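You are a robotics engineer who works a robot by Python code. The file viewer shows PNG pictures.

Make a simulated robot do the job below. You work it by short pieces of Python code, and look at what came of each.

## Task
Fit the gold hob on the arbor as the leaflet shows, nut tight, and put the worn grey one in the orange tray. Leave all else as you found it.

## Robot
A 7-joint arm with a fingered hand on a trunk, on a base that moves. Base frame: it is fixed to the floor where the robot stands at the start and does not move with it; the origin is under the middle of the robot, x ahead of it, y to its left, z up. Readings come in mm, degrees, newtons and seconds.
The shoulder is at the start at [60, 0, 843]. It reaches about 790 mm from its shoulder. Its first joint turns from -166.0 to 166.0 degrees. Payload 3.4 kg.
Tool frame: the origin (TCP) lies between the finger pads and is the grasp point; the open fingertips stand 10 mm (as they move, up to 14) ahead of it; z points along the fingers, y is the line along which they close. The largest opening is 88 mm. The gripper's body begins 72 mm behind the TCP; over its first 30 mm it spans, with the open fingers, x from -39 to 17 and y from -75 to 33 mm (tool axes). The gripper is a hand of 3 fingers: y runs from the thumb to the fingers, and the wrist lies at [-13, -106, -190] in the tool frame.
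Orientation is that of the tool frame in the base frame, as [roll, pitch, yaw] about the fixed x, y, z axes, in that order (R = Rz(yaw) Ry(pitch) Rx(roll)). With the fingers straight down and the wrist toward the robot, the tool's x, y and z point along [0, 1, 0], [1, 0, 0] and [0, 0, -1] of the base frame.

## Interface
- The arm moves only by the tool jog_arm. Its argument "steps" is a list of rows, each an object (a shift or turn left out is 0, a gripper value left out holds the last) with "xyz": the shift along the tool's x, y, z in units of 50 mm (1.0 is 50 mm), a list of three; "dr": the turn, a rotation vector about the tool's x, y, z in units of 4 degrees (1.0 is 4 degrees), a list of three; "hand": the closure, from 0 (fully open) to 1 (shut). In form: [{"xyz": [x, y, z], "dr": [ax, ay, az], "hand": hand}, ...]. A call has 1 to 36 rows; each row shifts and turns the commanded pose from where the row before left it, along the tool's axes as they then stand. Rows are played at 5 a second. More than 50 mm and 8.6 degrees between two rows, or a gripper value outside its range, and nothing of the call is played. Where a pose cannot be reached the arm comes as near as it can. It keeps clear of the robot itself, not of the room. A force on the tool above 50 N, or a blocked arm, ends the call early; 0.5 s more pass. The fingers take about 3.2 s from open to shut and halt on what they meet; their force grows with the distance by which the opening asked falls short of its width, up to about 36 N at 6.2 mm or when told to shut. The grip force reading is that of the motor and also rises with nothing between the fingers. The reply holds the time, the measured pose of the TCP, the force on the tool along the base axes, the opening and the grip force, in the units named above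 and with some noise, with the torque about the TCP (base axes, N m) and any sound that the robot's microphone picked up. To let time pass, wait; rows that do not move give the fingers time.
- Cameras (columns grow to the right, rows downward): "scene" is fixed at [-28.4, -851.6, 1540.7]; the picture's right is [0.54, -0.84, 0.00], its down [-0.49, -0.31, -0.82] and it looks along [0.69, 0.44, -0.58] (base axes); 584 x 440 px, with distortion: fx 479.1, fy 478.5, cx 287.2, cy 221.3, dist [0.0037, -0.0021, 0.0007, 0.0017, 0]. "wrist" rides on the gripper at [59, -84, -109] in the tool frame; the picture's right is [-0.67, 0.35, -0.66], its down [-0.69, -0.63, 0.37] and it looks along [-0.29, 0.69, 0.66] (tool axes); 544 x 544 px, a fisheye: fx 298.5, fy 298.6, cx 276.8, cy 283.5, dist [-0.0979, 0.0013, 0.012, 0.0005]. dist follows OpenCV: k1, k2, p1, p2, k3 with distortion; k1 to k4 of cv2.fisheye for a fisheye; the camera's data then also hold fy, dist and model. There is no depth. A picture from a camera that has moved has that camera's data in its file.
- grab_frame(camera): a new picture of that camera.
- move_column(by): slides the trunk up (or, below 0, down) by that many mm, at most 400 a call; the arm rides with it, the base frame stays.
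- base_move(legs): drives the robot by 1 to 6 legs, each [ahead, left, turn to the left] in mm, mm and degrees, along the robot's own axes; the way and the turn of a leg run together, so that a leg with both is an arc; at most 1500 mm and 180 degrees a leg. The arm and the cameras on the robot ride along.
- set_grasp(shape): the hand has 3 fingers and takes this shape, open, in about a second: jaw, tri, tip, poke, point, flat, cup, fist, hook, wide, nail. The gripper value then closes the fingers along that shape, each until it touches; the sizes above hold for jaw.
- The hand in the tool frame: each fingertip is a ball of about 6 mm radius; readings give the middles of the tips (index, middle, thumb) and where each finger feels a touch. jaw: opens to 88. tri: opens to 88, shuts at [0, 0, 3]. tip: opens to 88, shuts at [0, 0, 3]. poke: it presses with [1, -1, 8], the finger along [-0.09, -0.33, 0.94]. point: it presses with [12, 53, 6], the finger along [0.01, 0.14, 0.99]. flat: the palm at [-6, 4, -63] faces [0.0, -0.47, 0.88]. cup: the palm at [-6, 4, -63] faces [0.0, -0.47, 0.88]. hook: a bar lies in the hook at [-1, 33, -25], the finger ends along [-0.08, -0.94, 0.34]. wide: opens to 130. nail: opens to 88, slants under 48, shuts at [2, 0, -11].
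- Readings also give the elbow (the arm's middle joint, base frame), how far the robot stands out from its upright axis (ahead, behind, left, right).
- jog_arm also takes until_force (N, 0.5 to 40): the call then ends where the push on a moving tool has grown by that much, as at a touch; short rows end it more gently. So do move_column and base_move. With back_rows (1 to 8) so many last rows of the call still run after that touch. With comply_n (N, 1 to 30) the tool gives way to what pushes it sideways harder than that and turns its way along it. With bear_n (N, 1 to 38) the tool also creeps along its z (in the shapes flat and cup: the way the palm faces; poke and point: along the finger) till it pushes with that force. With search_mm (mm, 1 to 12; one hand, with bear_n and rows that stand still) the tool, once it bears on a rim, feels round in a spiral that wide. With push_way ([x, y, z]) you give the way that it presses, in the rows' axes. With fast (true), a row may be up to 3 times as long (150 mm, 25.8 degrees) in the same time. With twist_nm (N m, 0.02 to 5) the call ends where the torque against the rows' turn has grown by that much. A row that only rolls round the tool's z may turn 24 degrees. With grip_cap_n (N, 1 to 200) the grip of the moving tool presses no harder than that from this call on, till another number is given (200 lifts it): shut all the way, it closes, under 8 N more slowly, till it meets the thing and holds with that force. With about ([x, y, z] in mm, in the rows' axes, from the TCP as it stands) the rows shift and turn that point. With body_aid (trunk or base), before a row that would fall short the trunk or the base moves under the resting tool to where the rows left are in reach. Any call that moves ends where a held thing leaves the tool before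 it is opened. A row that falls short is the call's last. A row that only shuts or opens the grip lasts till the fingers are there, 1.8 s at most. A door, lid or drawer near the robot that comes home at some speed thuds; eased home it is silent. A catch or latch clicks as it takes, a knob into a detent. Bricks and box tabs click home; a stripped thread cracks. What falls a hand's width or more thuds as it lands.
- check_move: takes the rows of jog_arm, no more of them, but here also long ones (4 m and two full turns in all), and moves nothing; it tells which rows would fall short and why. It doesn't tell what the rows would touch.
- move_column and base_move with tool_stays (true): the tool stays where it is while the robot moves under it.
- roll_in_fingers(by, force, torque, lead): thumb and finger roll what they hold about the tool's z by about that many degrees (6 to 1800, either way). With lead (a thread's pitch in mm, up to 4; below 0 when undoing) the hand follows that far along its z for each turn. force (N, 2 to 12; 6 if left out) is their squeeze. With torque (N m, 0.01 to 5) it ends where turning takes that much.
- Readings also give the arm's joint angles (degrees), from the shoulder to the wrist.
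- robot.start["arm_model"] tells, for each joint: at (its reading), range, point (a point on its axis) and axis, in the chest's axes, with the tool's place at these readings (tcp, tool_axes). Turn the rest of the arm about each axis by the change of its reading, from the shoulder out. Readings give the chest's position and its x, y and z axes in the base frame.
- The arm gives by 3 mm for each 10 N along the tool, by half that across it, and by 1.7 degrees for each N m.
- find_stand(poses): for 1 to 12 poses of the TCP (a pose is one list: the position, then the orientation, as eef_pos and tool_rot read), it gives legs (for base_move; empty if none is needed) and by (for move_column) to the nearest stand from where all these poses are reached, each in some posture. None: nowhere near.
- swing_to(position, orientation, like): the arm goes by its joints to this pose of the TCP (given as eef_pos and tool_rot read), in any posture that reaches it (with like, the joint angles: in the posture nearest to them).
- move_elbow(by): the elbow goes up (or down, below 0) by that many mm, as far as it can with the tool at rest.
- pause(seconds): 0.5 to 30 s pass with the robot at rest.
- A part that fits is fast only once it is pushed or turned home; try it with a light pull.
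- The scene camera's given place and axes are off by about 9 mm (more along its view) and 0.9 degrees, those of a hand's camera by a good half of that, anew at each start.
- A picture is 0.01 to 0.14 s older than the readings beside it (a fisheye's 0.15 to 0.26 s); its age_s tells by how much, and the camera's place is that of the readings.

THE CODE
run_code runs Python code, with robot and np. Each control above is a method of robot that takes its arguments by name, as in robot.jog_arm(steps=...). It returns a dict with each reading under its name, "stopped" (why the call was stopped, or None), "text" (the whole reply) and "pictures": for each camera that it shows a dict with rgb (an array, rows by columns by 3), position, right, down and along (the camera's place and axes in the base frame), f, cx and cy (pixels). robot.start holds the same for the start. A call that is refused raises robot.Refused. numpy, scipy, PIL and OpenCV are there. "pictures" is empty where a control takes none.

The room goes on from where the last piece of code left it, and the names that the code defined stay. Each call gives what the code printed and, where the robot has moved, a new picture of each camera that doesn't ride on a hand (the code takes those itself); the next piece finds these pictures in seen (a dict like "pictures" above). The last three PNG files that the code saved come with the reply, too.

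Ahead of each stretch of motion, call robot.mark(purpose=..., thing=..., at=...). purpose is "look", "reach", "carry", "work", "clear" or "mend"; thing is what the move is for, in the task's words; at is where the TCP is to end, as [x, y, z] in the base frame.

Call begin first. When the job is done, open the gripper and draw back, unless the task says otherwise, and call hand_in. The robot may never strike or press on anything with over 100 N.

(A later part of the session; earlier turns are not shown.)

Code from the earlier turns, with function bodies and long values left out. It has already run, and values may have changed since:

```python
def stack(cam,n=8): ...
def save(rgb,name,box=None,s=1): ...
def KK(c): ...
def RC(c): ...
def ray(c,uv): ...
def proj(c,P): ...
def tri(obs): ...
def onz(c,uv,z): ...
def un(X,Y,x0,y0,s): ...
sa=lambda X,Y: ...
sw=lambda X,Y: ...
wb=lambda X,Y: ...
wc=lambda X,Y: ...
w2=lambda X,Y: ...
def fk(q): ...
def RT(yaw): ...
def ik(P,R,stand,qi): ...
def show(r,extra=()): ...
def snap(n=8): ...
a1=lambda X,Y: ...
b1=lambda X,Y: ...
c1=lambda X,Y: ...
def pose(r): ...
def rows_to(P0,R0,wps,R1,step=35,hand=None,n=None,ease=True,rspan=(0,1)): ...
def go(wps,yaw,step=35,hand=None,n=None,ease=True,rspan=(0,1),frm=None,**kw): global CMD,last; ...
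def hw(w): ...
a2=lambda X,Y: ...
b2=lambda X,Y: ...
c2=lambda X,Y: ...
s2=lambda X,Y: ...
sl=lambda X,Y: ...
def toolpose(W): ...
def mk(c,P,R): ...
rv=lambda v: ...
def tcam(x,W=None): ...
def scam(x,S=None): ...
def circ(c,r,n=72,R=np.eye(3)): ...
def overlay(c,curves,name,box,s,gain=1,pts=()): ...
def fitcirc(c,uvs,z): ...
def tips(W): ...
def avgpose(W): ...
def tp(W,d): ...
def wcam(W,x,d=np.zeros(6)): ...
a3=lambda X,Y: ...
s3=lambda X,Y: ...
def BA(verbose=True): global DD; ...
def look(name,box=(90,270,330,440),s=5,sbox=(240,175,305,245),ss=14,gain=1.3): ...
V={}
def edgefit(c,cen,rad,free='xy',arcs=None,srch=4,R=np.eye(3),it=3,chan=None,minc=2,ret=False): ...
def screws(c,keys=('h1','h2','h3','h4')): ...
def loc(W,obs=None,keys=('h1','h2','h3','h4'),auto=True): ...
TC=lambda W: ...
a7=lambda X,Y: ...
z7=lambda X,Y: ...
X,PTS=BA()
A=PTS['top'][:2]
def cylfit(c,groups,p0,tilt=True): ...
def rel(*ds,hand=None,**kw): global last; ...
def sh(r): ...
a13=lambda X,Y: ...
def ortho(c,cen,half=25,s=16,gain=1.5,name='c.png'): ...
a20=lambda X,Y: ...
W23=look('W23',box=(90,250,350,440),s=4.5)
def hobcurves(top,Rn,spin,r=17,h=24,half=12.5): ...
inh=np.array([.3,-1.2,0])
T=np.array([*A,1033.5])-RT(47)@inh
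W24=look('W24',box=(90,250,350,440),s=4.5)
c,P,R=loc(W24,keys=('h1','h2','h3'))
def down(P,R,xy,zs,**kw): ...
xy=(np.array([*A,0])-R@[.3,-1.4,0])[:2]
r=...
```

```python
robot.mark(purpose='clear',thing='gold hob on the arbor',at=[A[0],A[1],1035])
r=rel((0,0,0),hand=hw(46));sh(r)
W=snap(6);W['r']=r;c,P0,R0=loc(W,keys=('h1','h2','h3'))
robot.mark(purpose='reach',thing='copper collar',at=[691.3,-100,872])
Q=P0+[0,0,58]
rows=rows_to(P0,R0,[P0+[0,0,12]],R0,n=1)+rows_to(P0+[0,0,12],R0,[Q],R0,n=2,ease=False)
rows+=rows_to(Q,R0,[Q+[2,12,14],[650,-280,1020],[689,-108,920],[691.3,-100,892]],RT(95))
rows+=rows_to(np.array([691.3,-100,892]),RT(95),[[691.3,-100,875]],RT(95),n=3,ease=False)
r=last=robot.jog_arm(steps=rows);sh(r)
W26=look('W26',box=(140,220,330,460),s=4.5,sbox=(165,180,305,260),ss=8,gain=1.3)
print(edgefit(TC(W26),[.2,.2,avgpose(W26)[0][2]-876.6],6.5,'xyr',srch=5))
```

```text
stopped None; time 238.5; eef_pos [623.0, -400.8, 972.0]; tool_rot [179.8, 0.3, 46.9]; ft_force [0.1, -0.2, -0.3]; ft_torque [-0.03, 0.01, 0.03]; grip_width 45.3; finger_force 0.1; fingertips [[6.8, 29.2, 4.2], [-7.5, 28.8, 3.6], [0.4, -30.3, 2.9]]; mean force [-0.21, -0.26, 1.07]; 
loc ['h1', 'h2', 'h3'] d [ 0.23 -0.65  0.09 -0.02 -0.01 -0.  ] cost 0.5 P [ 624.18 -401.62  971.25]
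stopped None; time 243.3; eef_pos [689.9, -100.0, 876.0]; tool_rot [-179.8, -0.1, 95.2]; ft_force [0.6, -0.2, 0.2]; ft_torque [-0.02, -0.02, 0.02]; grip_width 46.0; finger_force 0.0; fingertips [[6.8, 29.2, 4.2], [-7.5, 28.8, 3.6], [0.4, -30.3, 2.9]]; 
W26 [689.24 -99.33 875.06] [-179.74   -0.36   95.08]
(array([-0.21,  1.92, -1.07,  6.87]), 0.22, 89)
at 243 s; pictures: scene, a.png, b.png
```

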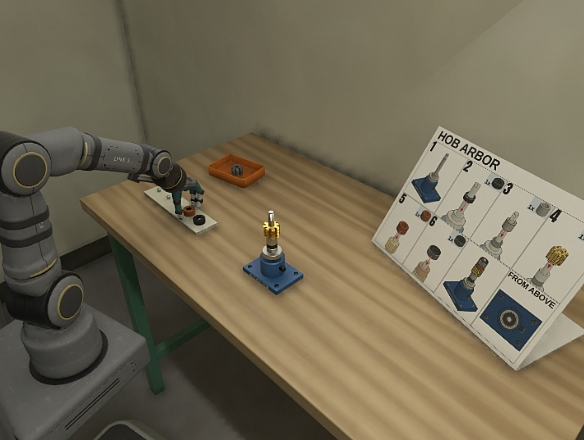

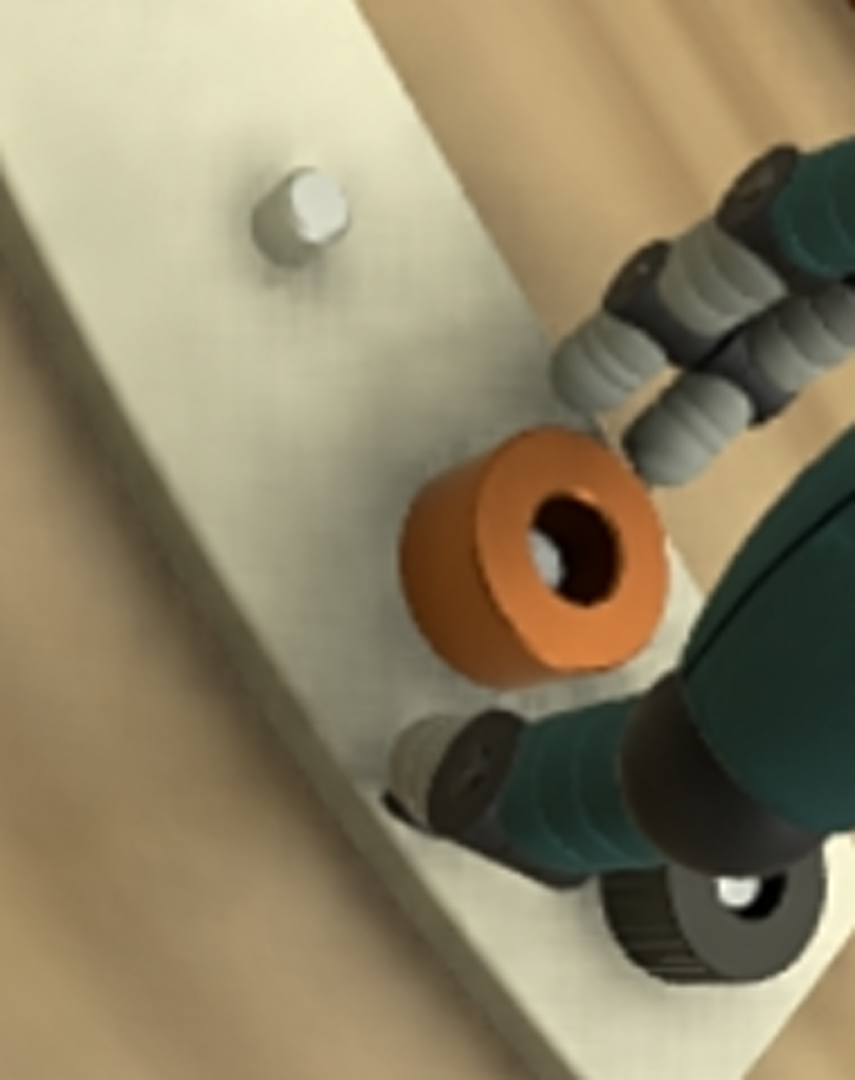

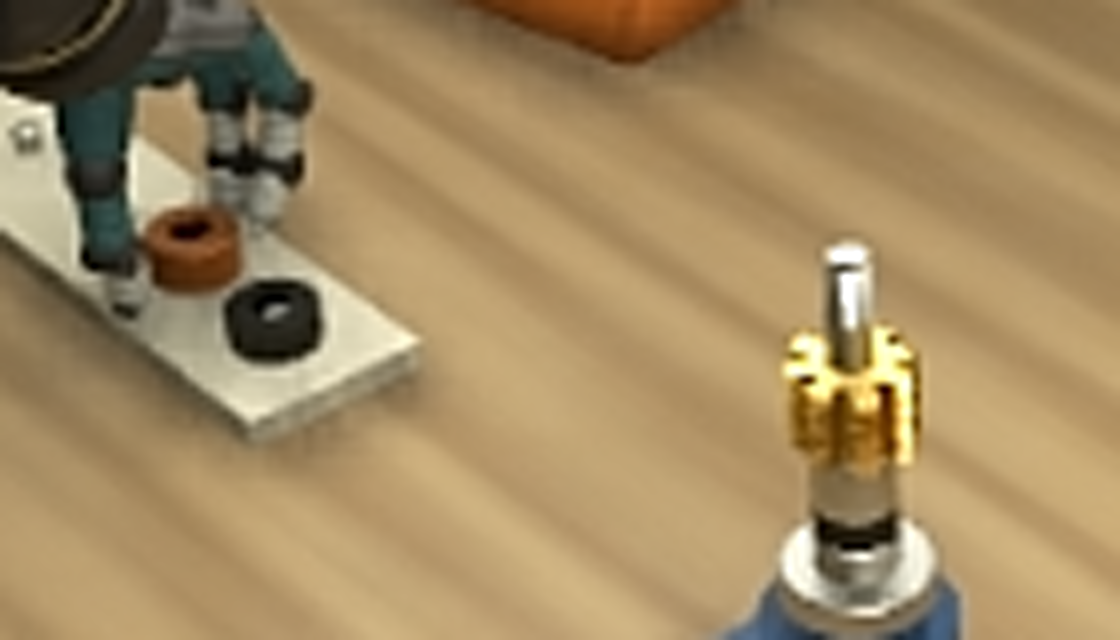

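```python
c,P,R=loc(W26,{'p3':a13(319,204)},auto=False)
r=rel((-.6,1.7,2.6),(0,0,0),(0,0,0),(0,0,0),hand=1,grip_cap_n=8);sh(r)
W=snap(6);W['r']=r;print(edgefit(TC(W),[.2,.2,-4.3],6.6,'xyr',srch=4));V['W27']=W
assert all(t is not None for t in r['touch'])
robot.mark(purpose='carry',thing='copper collar onto the arbor',at=[A[0],A[1],993])
P0,R0=avgpose(W)
rows=rows_to(P0,R0,[P0+[0,0,4]],R0,n=1)+rows_to(P0+[0,0,4],R0,[P0+[0,0,14]],R0,n=1)
rows+=rows_to(P0+[0,0,14],R0,[P0+[-1,-3,35],[676,-175,995],[640,-325,1050],[*A,1035]],RT(53),step=35)
r=last=robot.jog_arm(steps=rows);sh(r)
W28=look('W28',box=(90,250,350,440),s=4.5)
c,P,R=loc(W28,keys=('h1','h2','h3'));print('top in tool',R.T@(PTS['top']-P))
b=edgefit(TC(W28),[.2,.2,-4.3],6.6,'xyr',srch=4);print(b)
t=b[0][:3];cs=[P+q@R.T for q in (circ(t,6.6),circ(t,14.7),circ(t+[0,0,16],14.7))]+[circ(PTS['top'],5)]
overlay(c,cs,'a.png',(170,300,305,400),8,1.2)
overlay(scam(X,W28['S']),cs,'b.png',(252,188,288,226),26,1.2)
overlay(TC(V['W27']),[(q-P)@R for q in cs[:3]],'c.png',(170,300,305,400),8,1.2)
```

```text
loc ['p3'] d [-0.04 -0.4  -0.02 -0.    0.   -0.  ] cost 0.1 P [ 689.54 -100.07  875.51]
stopped None; time 244.8; eef_pos [691.4, -100.3, 873.0]; tool_rot [-179.8, -0.1, 95.2]; ft_force [-0.7, 0.0, 0.3]; ft_torque [-0.02, 0.0, 0.01]; grip_width 22.5; finger_force 6.0; fingertips [[6.4, 15.3, 4.2], [-8.0, 16.5, 3.1], [-0.6, -19.9, 3.0]]; touch [[7.0, 12.2, 4.3], [-6.0, 12.0, 3.4], [1.4, -16.1, 3.3]]; mean force [0.22, 0.1, -0.01]; 
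(array([ 0.18, -1.99, -4.3 ,  6.87]), 0.21, 90)
stopped None; time 249.8; eef_pos [622.0, -400.5, 1034.3]; tool_rot [179.8, 0.0, 53.0]; ft_force [0.2, 0.4, -0.8]; ft_torque [0.03, 0.04, 0.01]; grip_width 21.3; finger_force 8.0; fingertips [[6.4, 15.3, 4.2], [-8.0, 16.5, 3.1], [-0.3, -20.2, 2.1]]; touch [[7.2, 12.7, 3.7], [-6.1, 11.6, 2.7], [1.4, -15.7, 2.9]]; 
W28 [ 621.83 -400.82 1033.54] [179.92  -0.08  52.8 ]
loc ['h1', 'h2', 'h3'] d [ 0.35 -0.42  0.13 -0.03 -0.02  0.  ] cost 0.3 P [ 622.26 -401.08 1034.04]
top in tool [-0.36  0.33 20.03]
(array([ 0.91, -1.03, -4.3 ,  6.58]), 0.28, 90)
at 250 s; pictures: scene, a.png, b.png, c.png
```

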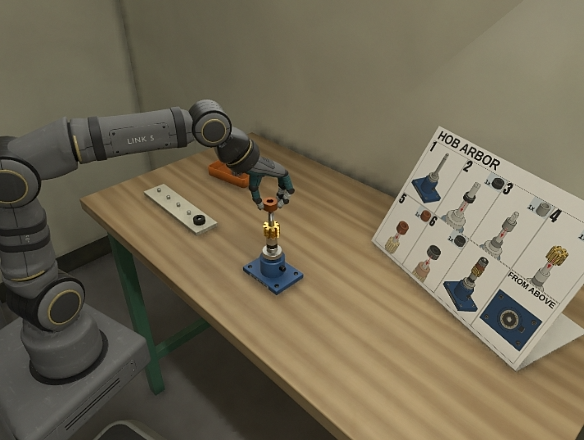

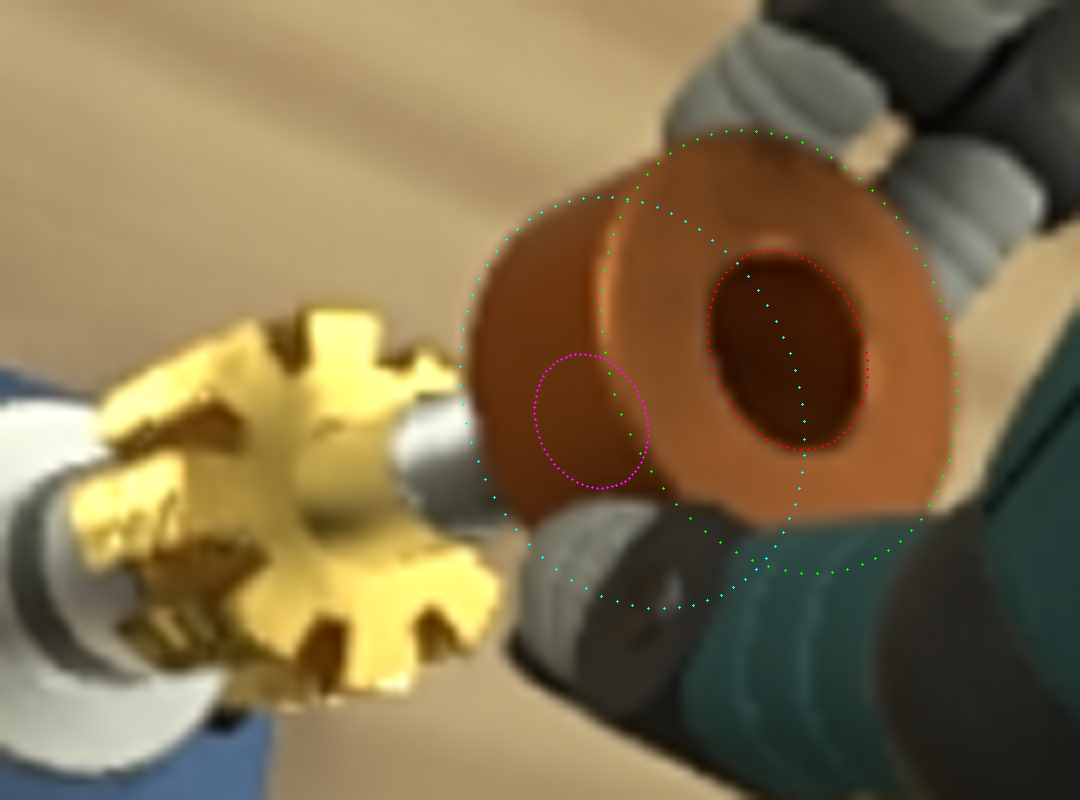

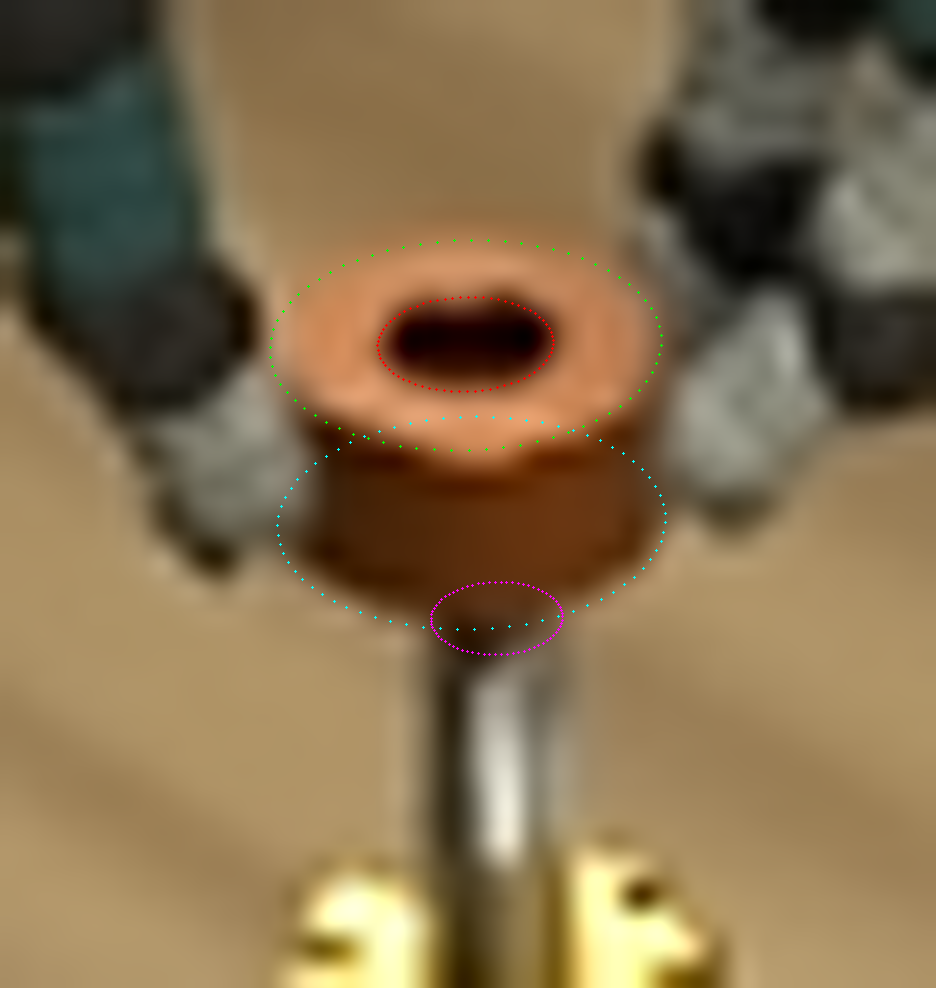

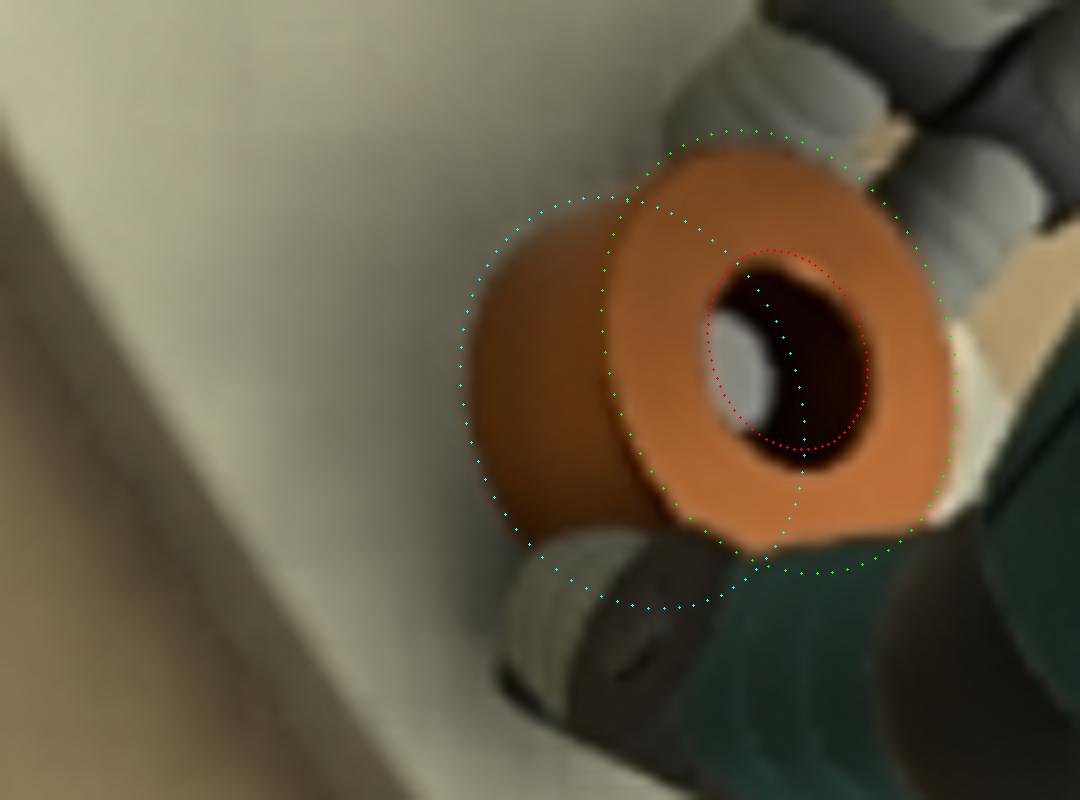

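```python
A2=np.array([622.15,-401.5])
xy=(np.array([*A2,0])-R@[.7,-.8,0])[:2]
r=down(P,R,xy,[1031.5,1029,1027,1025.5,1024,1022.5,1020,1016,1011,1006,1001,997,995,993.5,992.5,991.5],until_force=5);sh(r)
W29=look('W29',box=(90,250,350,440),s=4.5,gain=1.1)
```

```text
stopped None; time 253.4; eef_pos [622.4, -402.5, 993.0]; tool_rot [179.8, 0.0, 53.0]; ft_force [-0.6, 0.8, 1.1]; ft_torque [-0.05, 0.0, 0.01]; grip_width 21.4; finger_force 8.1; fingertips [[6.4, 15.3, 4.2], [-8.0, 16.5, 3.1], [-0.3, -20.2, 2.1]]; touch [[7.0, 12.8, 4.1], [-5.5, 12.0, 2.9], [1.2, -16.2, 1.2]]; 
W29 [ 621.25 -402.46  992.07] [179.83  -0.08  52.91]
at 253 s; pictures: scene, a.png, b.png
```

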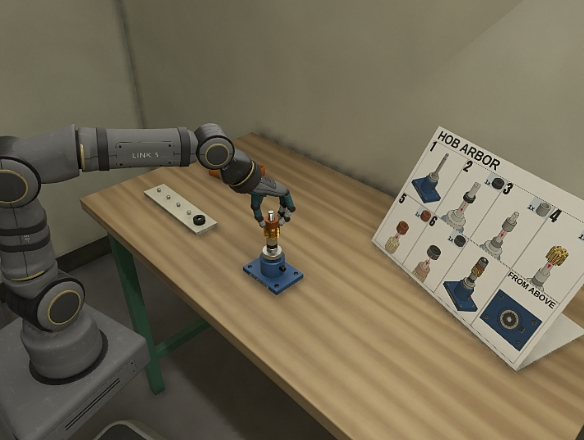

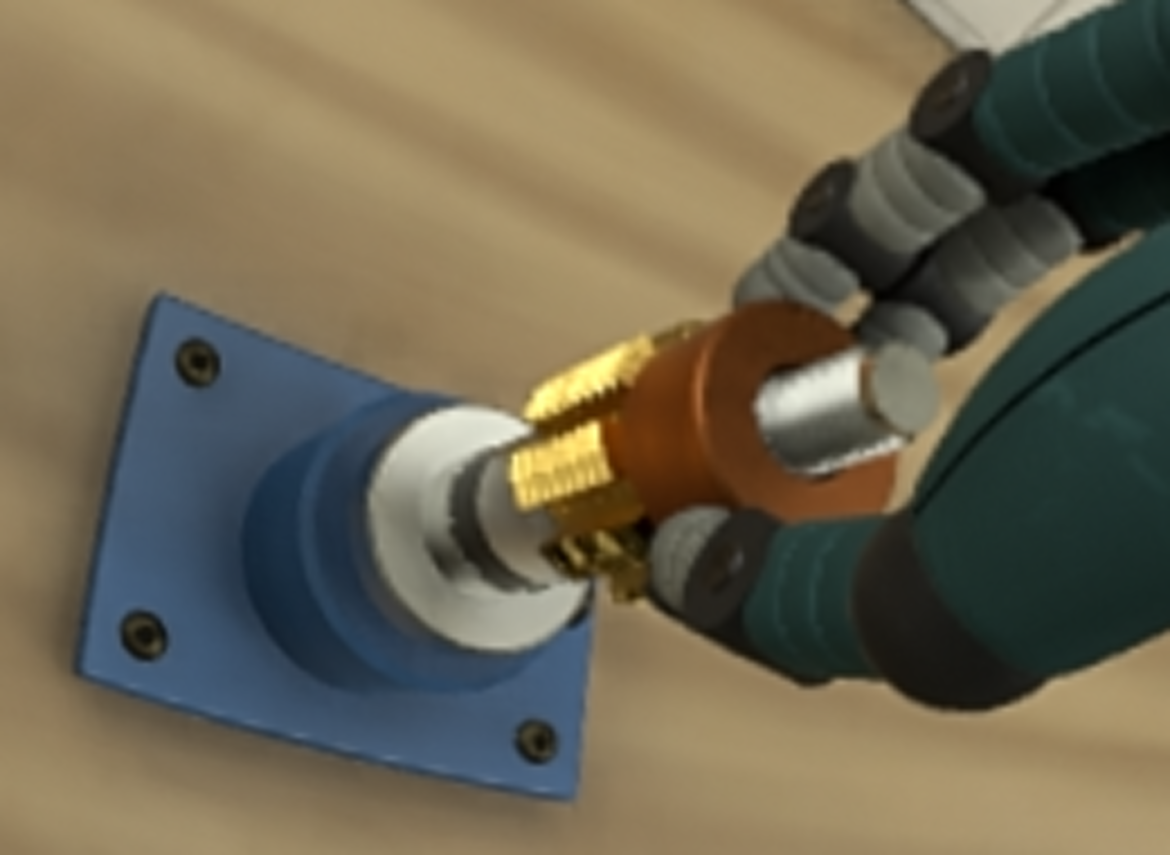

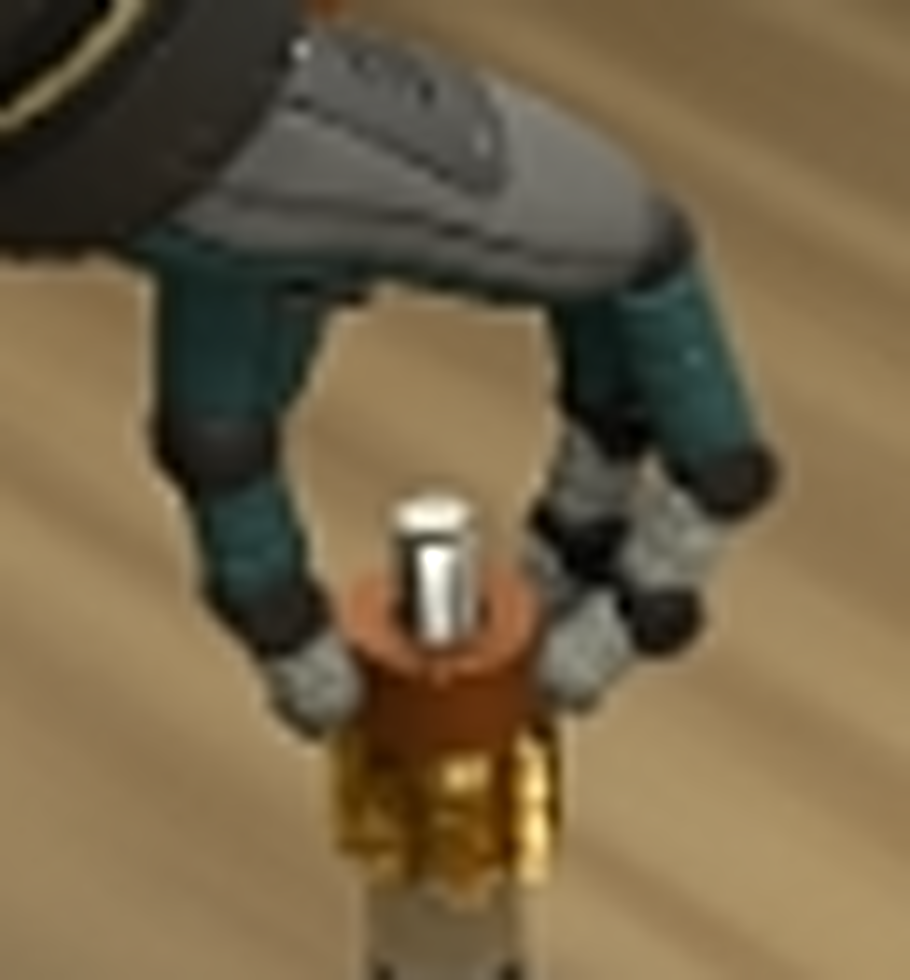

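```python
robot.mark(purpose='clear',thing='copper collar on the arbor',at=[A[0],A[1],1035])
r=rel((0,0,0),hand=hw(44));sh(r)
W=snap(6);W['r']=r;c,P0,R0=loc(W,keys=('h1','h2','h3'));print('collar top',edgefit(c,[*A2,998],14.6,'xyr',srch=3))
robot.mark(purpose='reach',thing='nut on its peg',at=[678,-147.8,871])
Q=P0+[0,0,38]
rows=rows_to(P0,R0,[P0+[0,0,12]],R0,n=1)+rows_to(P0+[0,0,12],R0,[Q],R0,n=1,ease=False)
N=np.array([678,-147.8])
rows+=rows_to(Q,R0,[Q+[2,12,13],[645,-300,1020],[676,-155,920],[*N,893]],RT(90))
rows+=rows_to(np.array([*N,893]),RT(90),[[*N,876]],RT(90),n=3,ease=False)
r=last=robot.jog_arm(steps=rows);sh(r)
W30=look('W30',box=(140,220,330,460),s=4.5,sbox=(165,180,305,260),ss=8,gain=1.4)
print(edgefit(TC(W30),[.2,.2,avgpose(W30)[0][2]-872.5],14.5,'xyr',srch=6))
```

```text
stopped None; time 254.8; eef_pos [623.5, -403.1, 992.7]; tool_rot [179.8, 0.0, 53.0]; ft_force [-0.9, 0.3, 0.2]; ft_torque [-0.03, 0.03, -0.02]; grip_width 43.0; finger_force 0.2; fingertips [[7.0, 27.9, 2.2], [-8.1, 28.5, 3.2], [0.7, -29.3, 2.8]]; mean force [-0.53, 0.45, 0.59]; 
loc ['h1', 'h2', 'h3'] d [ 0.25 -0.62 -0.03 -0.03 -0.01  0.02] cost 0.6 P [ 623.61 -403.1   992.24]
collar top (array([ 622.24, -401.47,  998.  ,   14.41]), 0.3, 76)
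stopped None; time 259.5; eef_pos [676.4, -149.1, 876.4]; tool_rot [-179.9, 0.2, 90.2]; ft_force [-0.6, 0.4, 0.2]; ft_torque [0.01, 0.01, 0.01]; grip_width 43.0; finger_force 0.2; fingertips [[7.0, 27.9, 2.2], [-8.1, 28.5, 3.2], [0.7, -29.3, 2.8]]; 
W30 [ 674.26 -147.68  875.36] [-179.81    0.13   90.12]
(array([ 0.54,  1.9 ,  3.38, 14.75]), 0.2, 85)
at 260 s; pictures: scene, a.png, b.png
```

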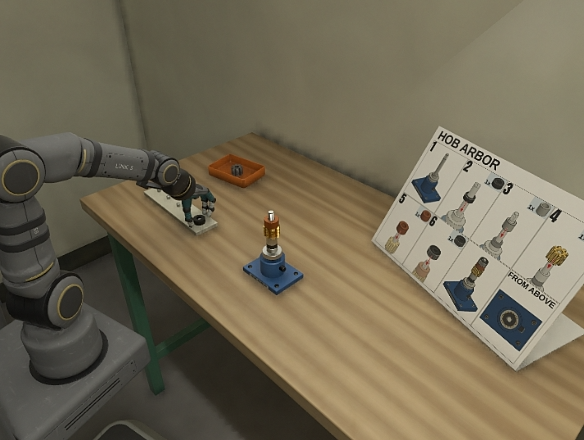

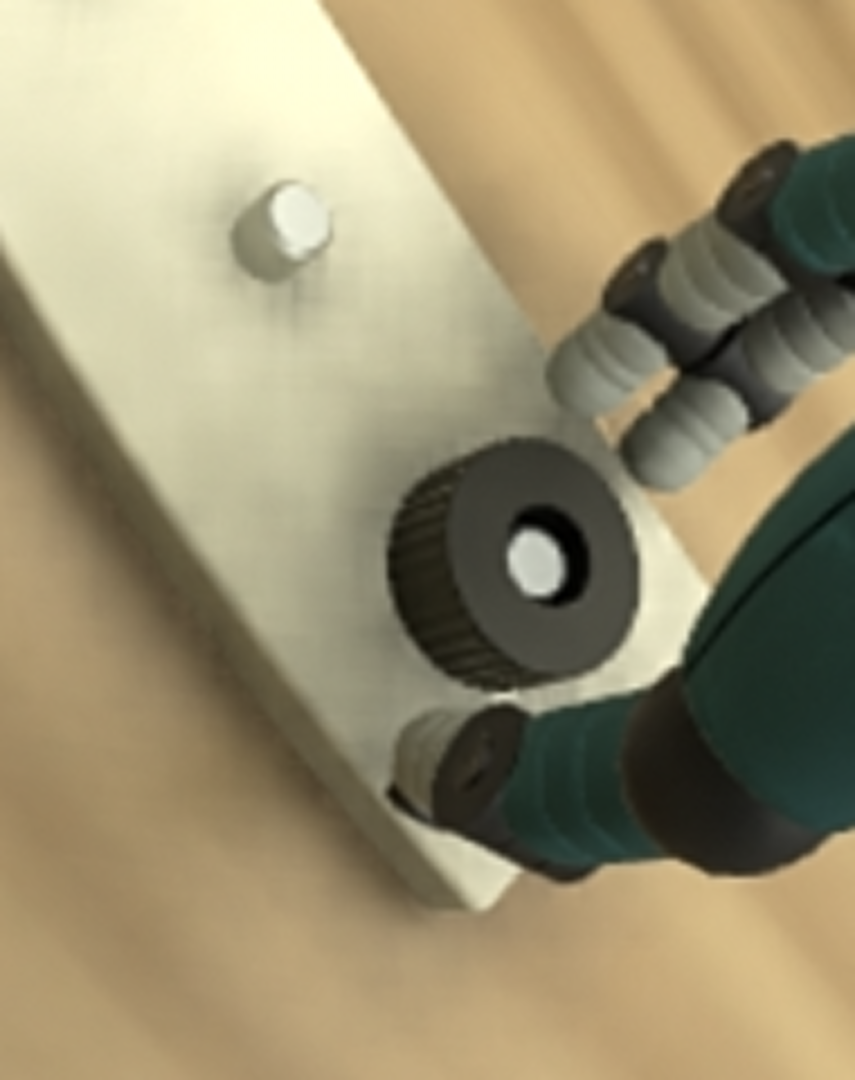

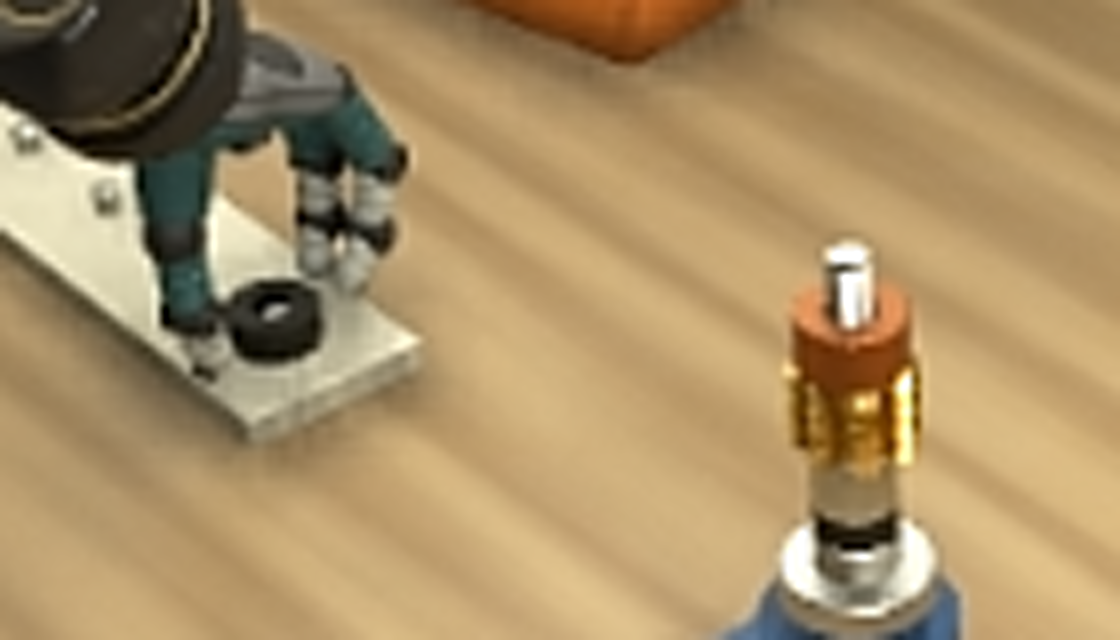

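```python
c,P,R=loc(W30,{'p2':a13(298,215),'p1':a13(536,563),'s1':a13(481,912)},auto=False)
b=edgefit(c,[*N,872.6],14.6,'xyr',srch=5);print(b)
o=R.T@(b[0][:3]-P);print(o)
d=o-[.3,0,-1.6]
r=rel(d*[.8,.8,.6],d*[.2,.2,.4],until_force=4);sh(r)
r=rel((0,0,0),(0,0,0),(0,0,0),hand=1,grip_cap_n=8);sh(r)
W31=look('W31',box=(190,280,320,420),s=7,sbox=(180,195,225,240),ss=20,gain=1.6)
print(edgefit(TC(W31),[.2,.2,-1.6],14.5,'xyr',srch=4,arcs=[(-20,200)]))
```

```text
loc ['p2', 'p1', 's1'] d [ 0.22  0.37 -0.22 -0.03  0.09  0.1 ] cost 20.6 P [ 675.55 -148.02  875.66]
(array([ 677.17, -147.33,  872.6 ,   14.69]), 0.2, 88)
[0.69 1.64 3.05]
stopped None; time 260.3; eef_pos [676.4, -147.4, 872.9]; tool_rot [-179.9, 0.1, 90.2]; ft_force [-0.8, -0.1, 0.1]; ft_torque [-0.02, -0.03, -0.03]; grip_width 43.0; finger_force 0.0; fingertips [[7.0, 27.9, 2.2], [-8.1, 28.5, 3.2], [0.7, -29.3, 2.8]]; 
stopped None; time 262.2; eef_pos [676.4, -147.5, 872.6]; tool_rot [-179.9, 0.2, 90.2]; ft_force [-0.1, -0.6, -0.2]; ft_torque [-0.01, 0.01, 0.0]; grip_width 23.4; finger_force 7.4; fingertips [[6.9, 19.0, 3.2], [-7.7, 16.4, 2.7], [-0.4, -16.9, 2.8]]; touch [[7.0, 15.1, 2.9], [-6.8, 12.9, 2.9], [-0.6, -14.2, 3.2]]; mean force [0.22, -0.02, -0.07]; 
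W31 [ 676.79 -147.73  872.76] [-179.81    0.13   90.15]
(array([ 1.77,  0.47, -1.6 , 14.65]), 0.21, 70)
at 262 s; pictures: scene, a.png, b.png
```

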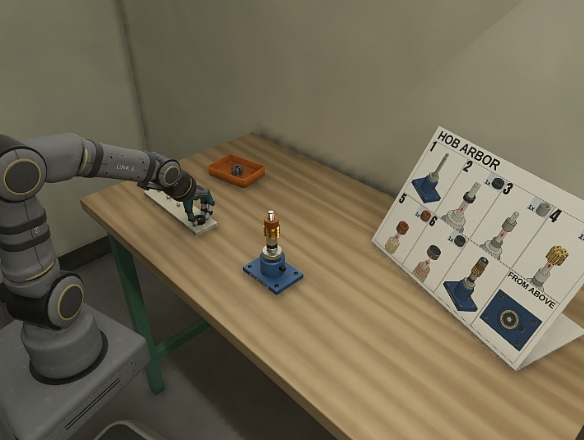

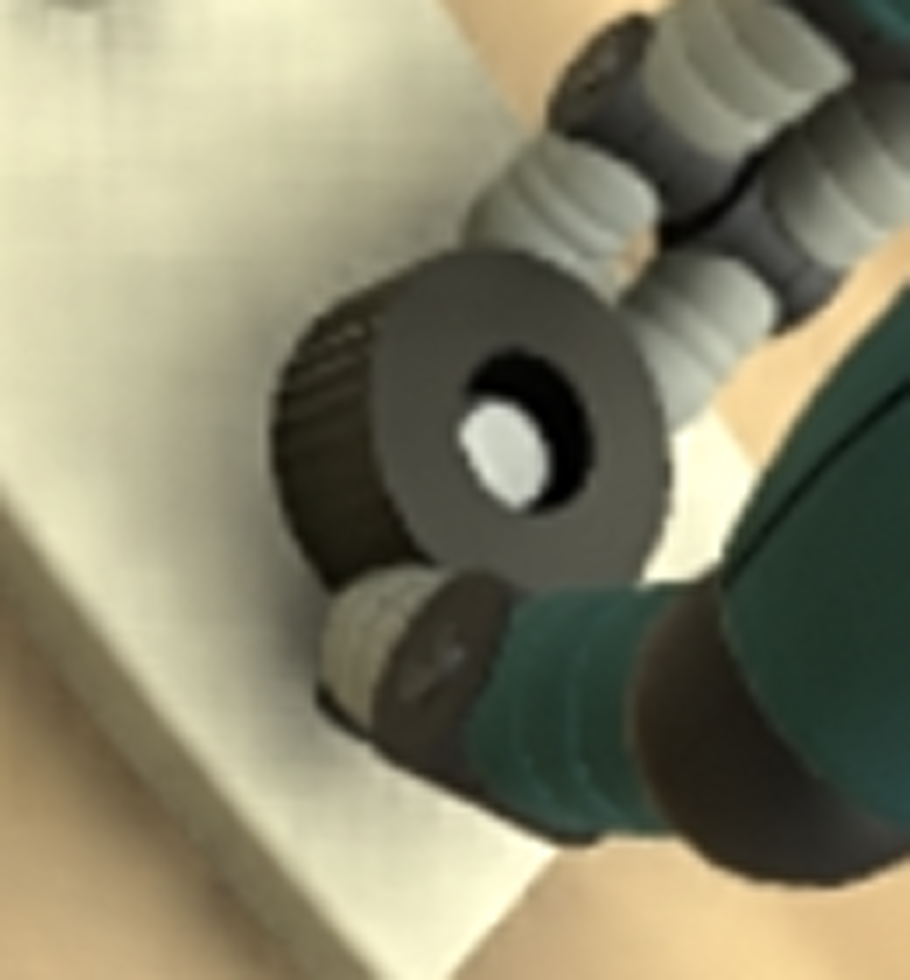

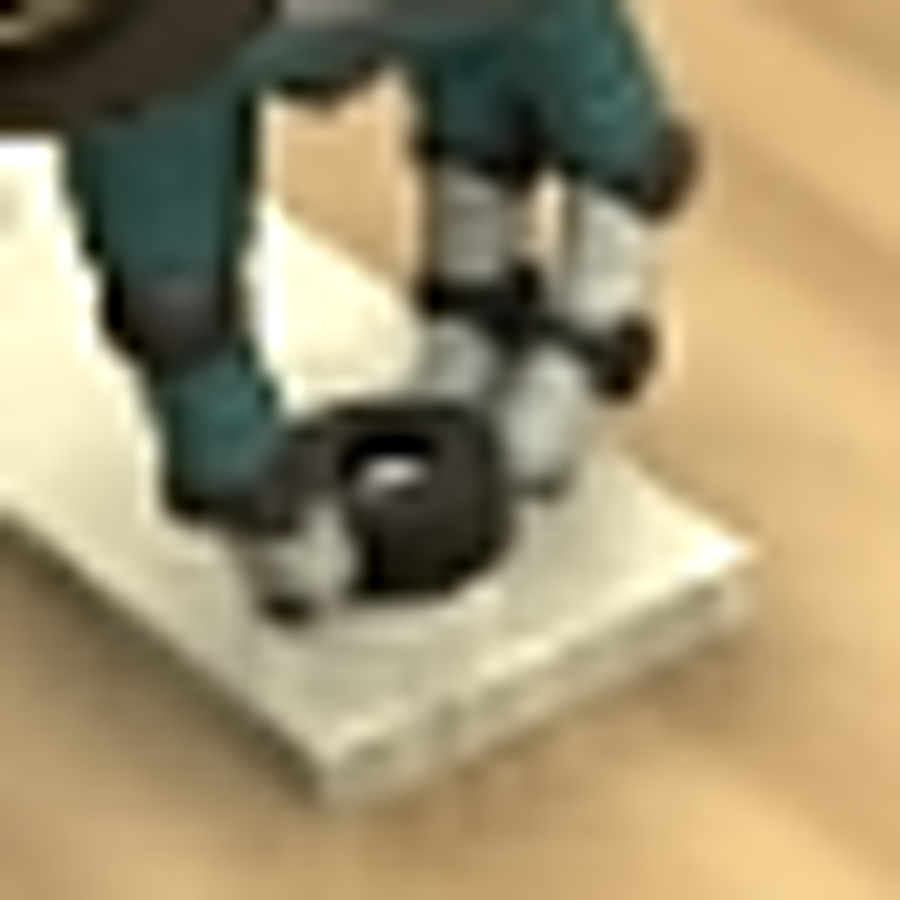

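```python
z31=lambda X,Y:un(X,Y,190,280,7)
robot.mark(purpose='carry',thing='nut onto the arbor',at=[A[0],A[1],1018])
P0,R0=avgpose(W31)
rows=rows_to(P0,R0,[P0+[0,0,4]],R0,n=1)+rows_to(P0+[0,0,4],R0,[P0+[0,0,13]],R0,n=1)
T=np.array([*A2,1034])-RT(125)@[1,1,0]
rows+=rows_to(P0+[0,0,13],R0,[P0+[-1,-3,35],[668,-200,995],[638,-330,1048],T],RT(125),step=35)
print(robot.check_move(steps=rows+[{'xyz':[0,0,.35]}]+[{'dr':[0,0,10]}]*4)['text'])
r=last=robot.jog_arm(steps=rows);sh(r)
W32=look('W32',box=(90,250,350,440),s=4.5)
c,P,R=loc(W32);print('top in tool',R.T@(np.r_[A2,1014]-P))
b=edgefit(TC(W32),[1,1,-.3],6.05,'xyr',srch=4);print(b,edgefit(TC(W32),b[0][:3],14.5,'xyr',srch=3,arcs=[(-20,200)]))
t=b[0][:3];cs=[P+q@R.T for q in (circ(t,6.05),circ(t,14.5),circ(t+[0,0,12],15))]+[circ(PTS['top'],5)]
overlay(c,cs,'a.png',(170,300,305,400),8,1.6)
overlay(scam(X,W32['S']),cs,'b.png',(252,188,288,226),26,1.6)
overlay(TC(W31),[(q-P)@R for q in cs[:3]],'c.png',(170,300,305,400),8,1.6)
```

```text
every row is in reach
fingertips at the last pose, as now bent (base frame): [[617.0, -423.0, 1011.0], [606.0, -413.0, 1011.0], [633.0, -389.0, 1012.0]]
stopped None; time 265.9; eef_pos [622.3, -404.0, 1032.3]; tool_rot [179.6, -0.3, 125.1]; ft_force [0.0, 0.6, 0.0]; ft_torque [0.02, 0.04, -0.02]; grip_width 25.3; finger_force 8.0; fingertips [[8.3, 20.2, 3.3], [-7.3, 16.6, 3.1], [-0.4, -17.9, 2.2]]; touch [[7.0, 15.4, 2.7], [-6.7, 13.1, 2.8], [0.9, -13.8, 1.6]]; 
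W32 [ 621.19 -402.65 1032.26] [179.63  -0.28 125.11]
loc ['h1', 'h2', 'h3', 'h4'] d [ 1.16  1.38  0.2   0.1  -0.08 -0.02] cost 3.4 P [ 622.9  -401.94 1032.48]
top in tool [ 0.69 -0.53 18.48]
(array([ 1.34,  2.3 , -0.3 ,  6.29]), 0.21, 88) (array([ 1.29,  1.91, -0.3 , 14.88]), 0.2, 72)
at 266 s; pictures: scene, a.png, b.png, c.png
```

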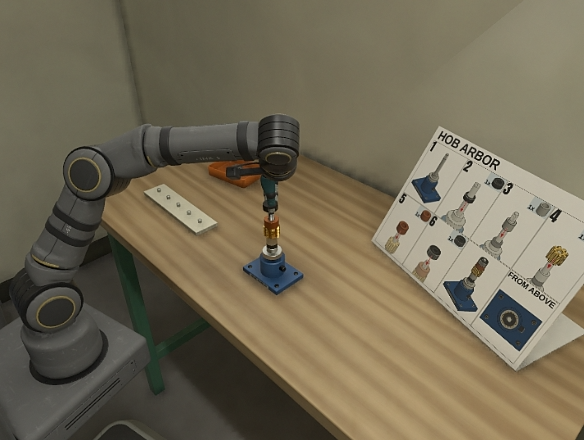

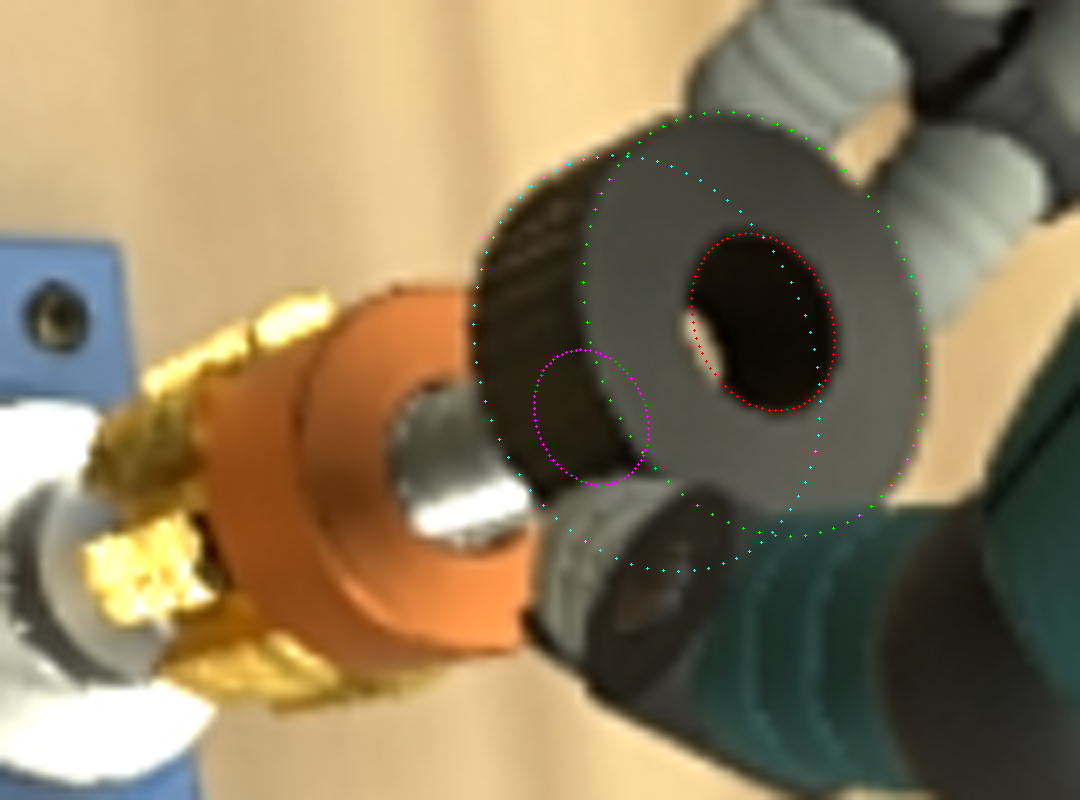

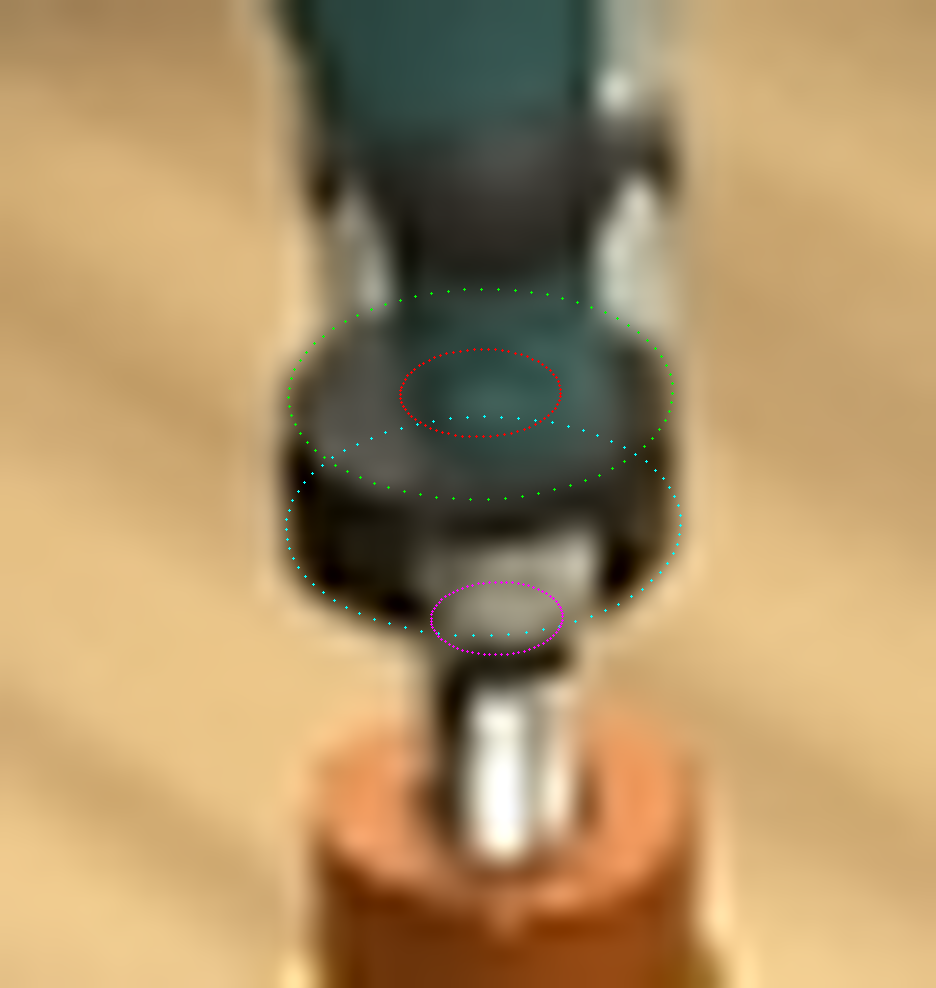

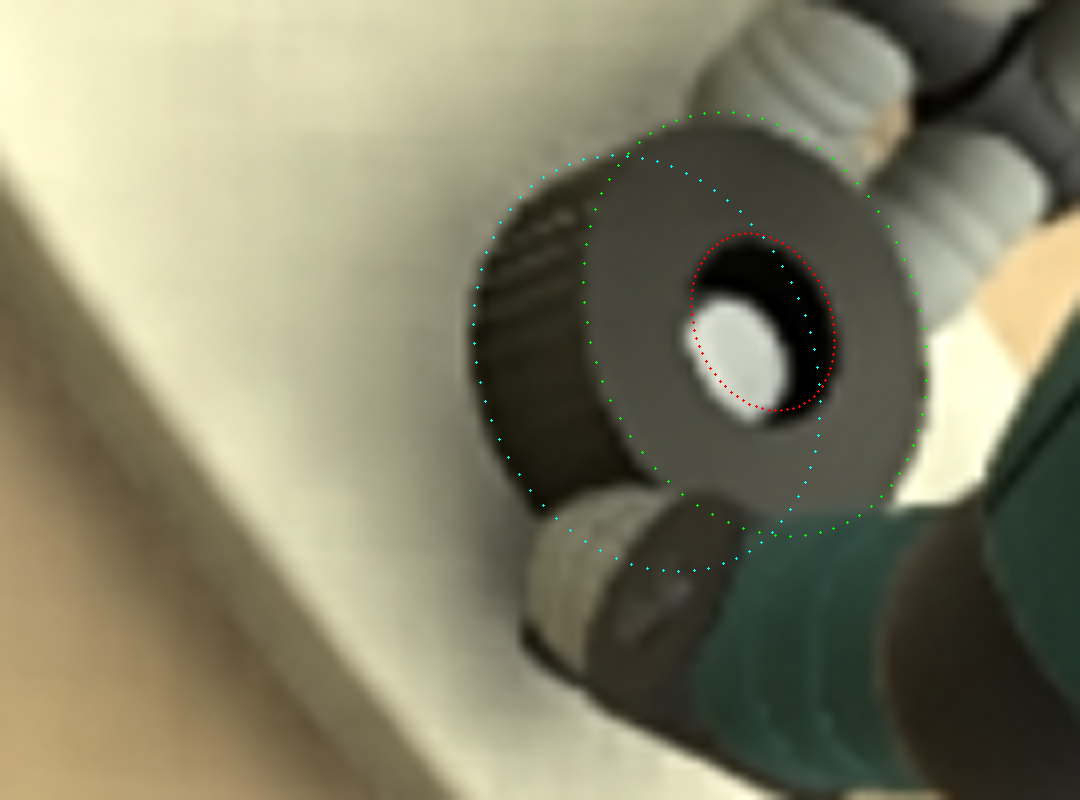

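```python
T=np.array([*A2,1028])-RT(125)@[1.6,1.6,0]
r=go([T],125,n=2,frm=(P,R));sh(r)
W=snap(8);W['r']=r;c,P,R=loc(W);o=R.T@(np.r_[A2,1014]-P);print('top in tool',o)
xy=(np.array([*A2,0])-R@[1.6,1.6,0])[:2]
r=down(P,R,xy,[P[2]-1,1025.5,1024.3,1023,1021.5,1020,1018.5,1017.5,1016.5,1015.5,1014.5],until_force=4);print(r['text'])
W33=look('W33',box=(90,250,350,440),s=4.5)
c,P,R=loc(W33);print('top in tool',R.T@(np.r_[A2,1014]-P));print(edgefit(c,[*A2,P[2]+1],14.5,'zr',srch=5))
```

```text
stopped None; time 266.7; eef_pos [622.6, -406.9, 1028.1]; tool_rot [-179.7, 0.2, 125.1]; ft_force [0.5, 0.1, -1.0]; ft_torque [0.03, -0.02, 0.0]; grip_width 25.3; finger_force 7.8; fingertips [[8.3, 20.2, 3.3], [-7.3, 16.6, 3.1], [-0.4, -17.9, 2.2]]; touch [[6.5, 15.0, 2.3], [-6.4, 13.2, 2.4], [0.9, -14.5, 1.8]]; 
loc ['h1', 'h2', 'h3', 'h4'] d [ 0.15  1.88  0.25  0.13 -0.01 -0.  ] cost 3.6 P [ 622.53 -404.43 1028.02]
top in tool [ 2.64  1.4  14.01]
time: 268.3
eef_pos: [620.0, -405.0, 1025.7]
tool_rot: [-179.9, 0.2, 124.9]
ft_force: [1.0, 0.1, 2.6]
ft_torque: [0.04, -0.02, -0.01]
grip_width: 24.2
finger_force: 7.8
shape: tri
fingertips: [[7.3, 17.8, 2.5], [-6.7, 16.3, 3.0], [-0.4, -17.9, 2.2]]
touch: [[7.2, 14.8, 3.5], [-6.3, 13.2, 3.2], [-1.1, -14.6, 2.0]]
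joint angles: [17.0, 26.9, -52.5, 67.3, 58.1, 99.6, -94.6]
elbow: [397.3, -204.5, 1153.8]
joints allow a turn about the tool's z of: [180.0, -20.0]
trunk travel left (down, up): [-406.0, 184.0]
robot x, y, heading: [216.7, -135.2, -0.3]
stands out: [454.0, 265.0, 280.0, 393.0]
chest position: [216.1, -137.9, 931.6]
chest axes: [[1.0, -0.0013, 0.0003], [0.0013, 1.0, -0.0001], [-0.0003, 0.0001, 1.0]]
stopped in row 6: the force on the tool changed by as much as was asked; the commanded pose now lies on the row's line, as far along as the tool got
W33 [ 620.84 -404.43 1024.73] [-179.78    0.15  124.96]
loc ['h1', 'h2', 'h3', 'h4'] d [ 0.24  0.25 -0.49  0.01 -0.01  0.03] cost 0.7 P [ 620.65 -404.46 1024.73]
top in tool [ 1.6   2.95 10.72]
(array([ 622.15, -401.5 , 1025.12,   14.78]), 1.17, 79)
at 268 s; pictures: scene, a.png, b.png
```

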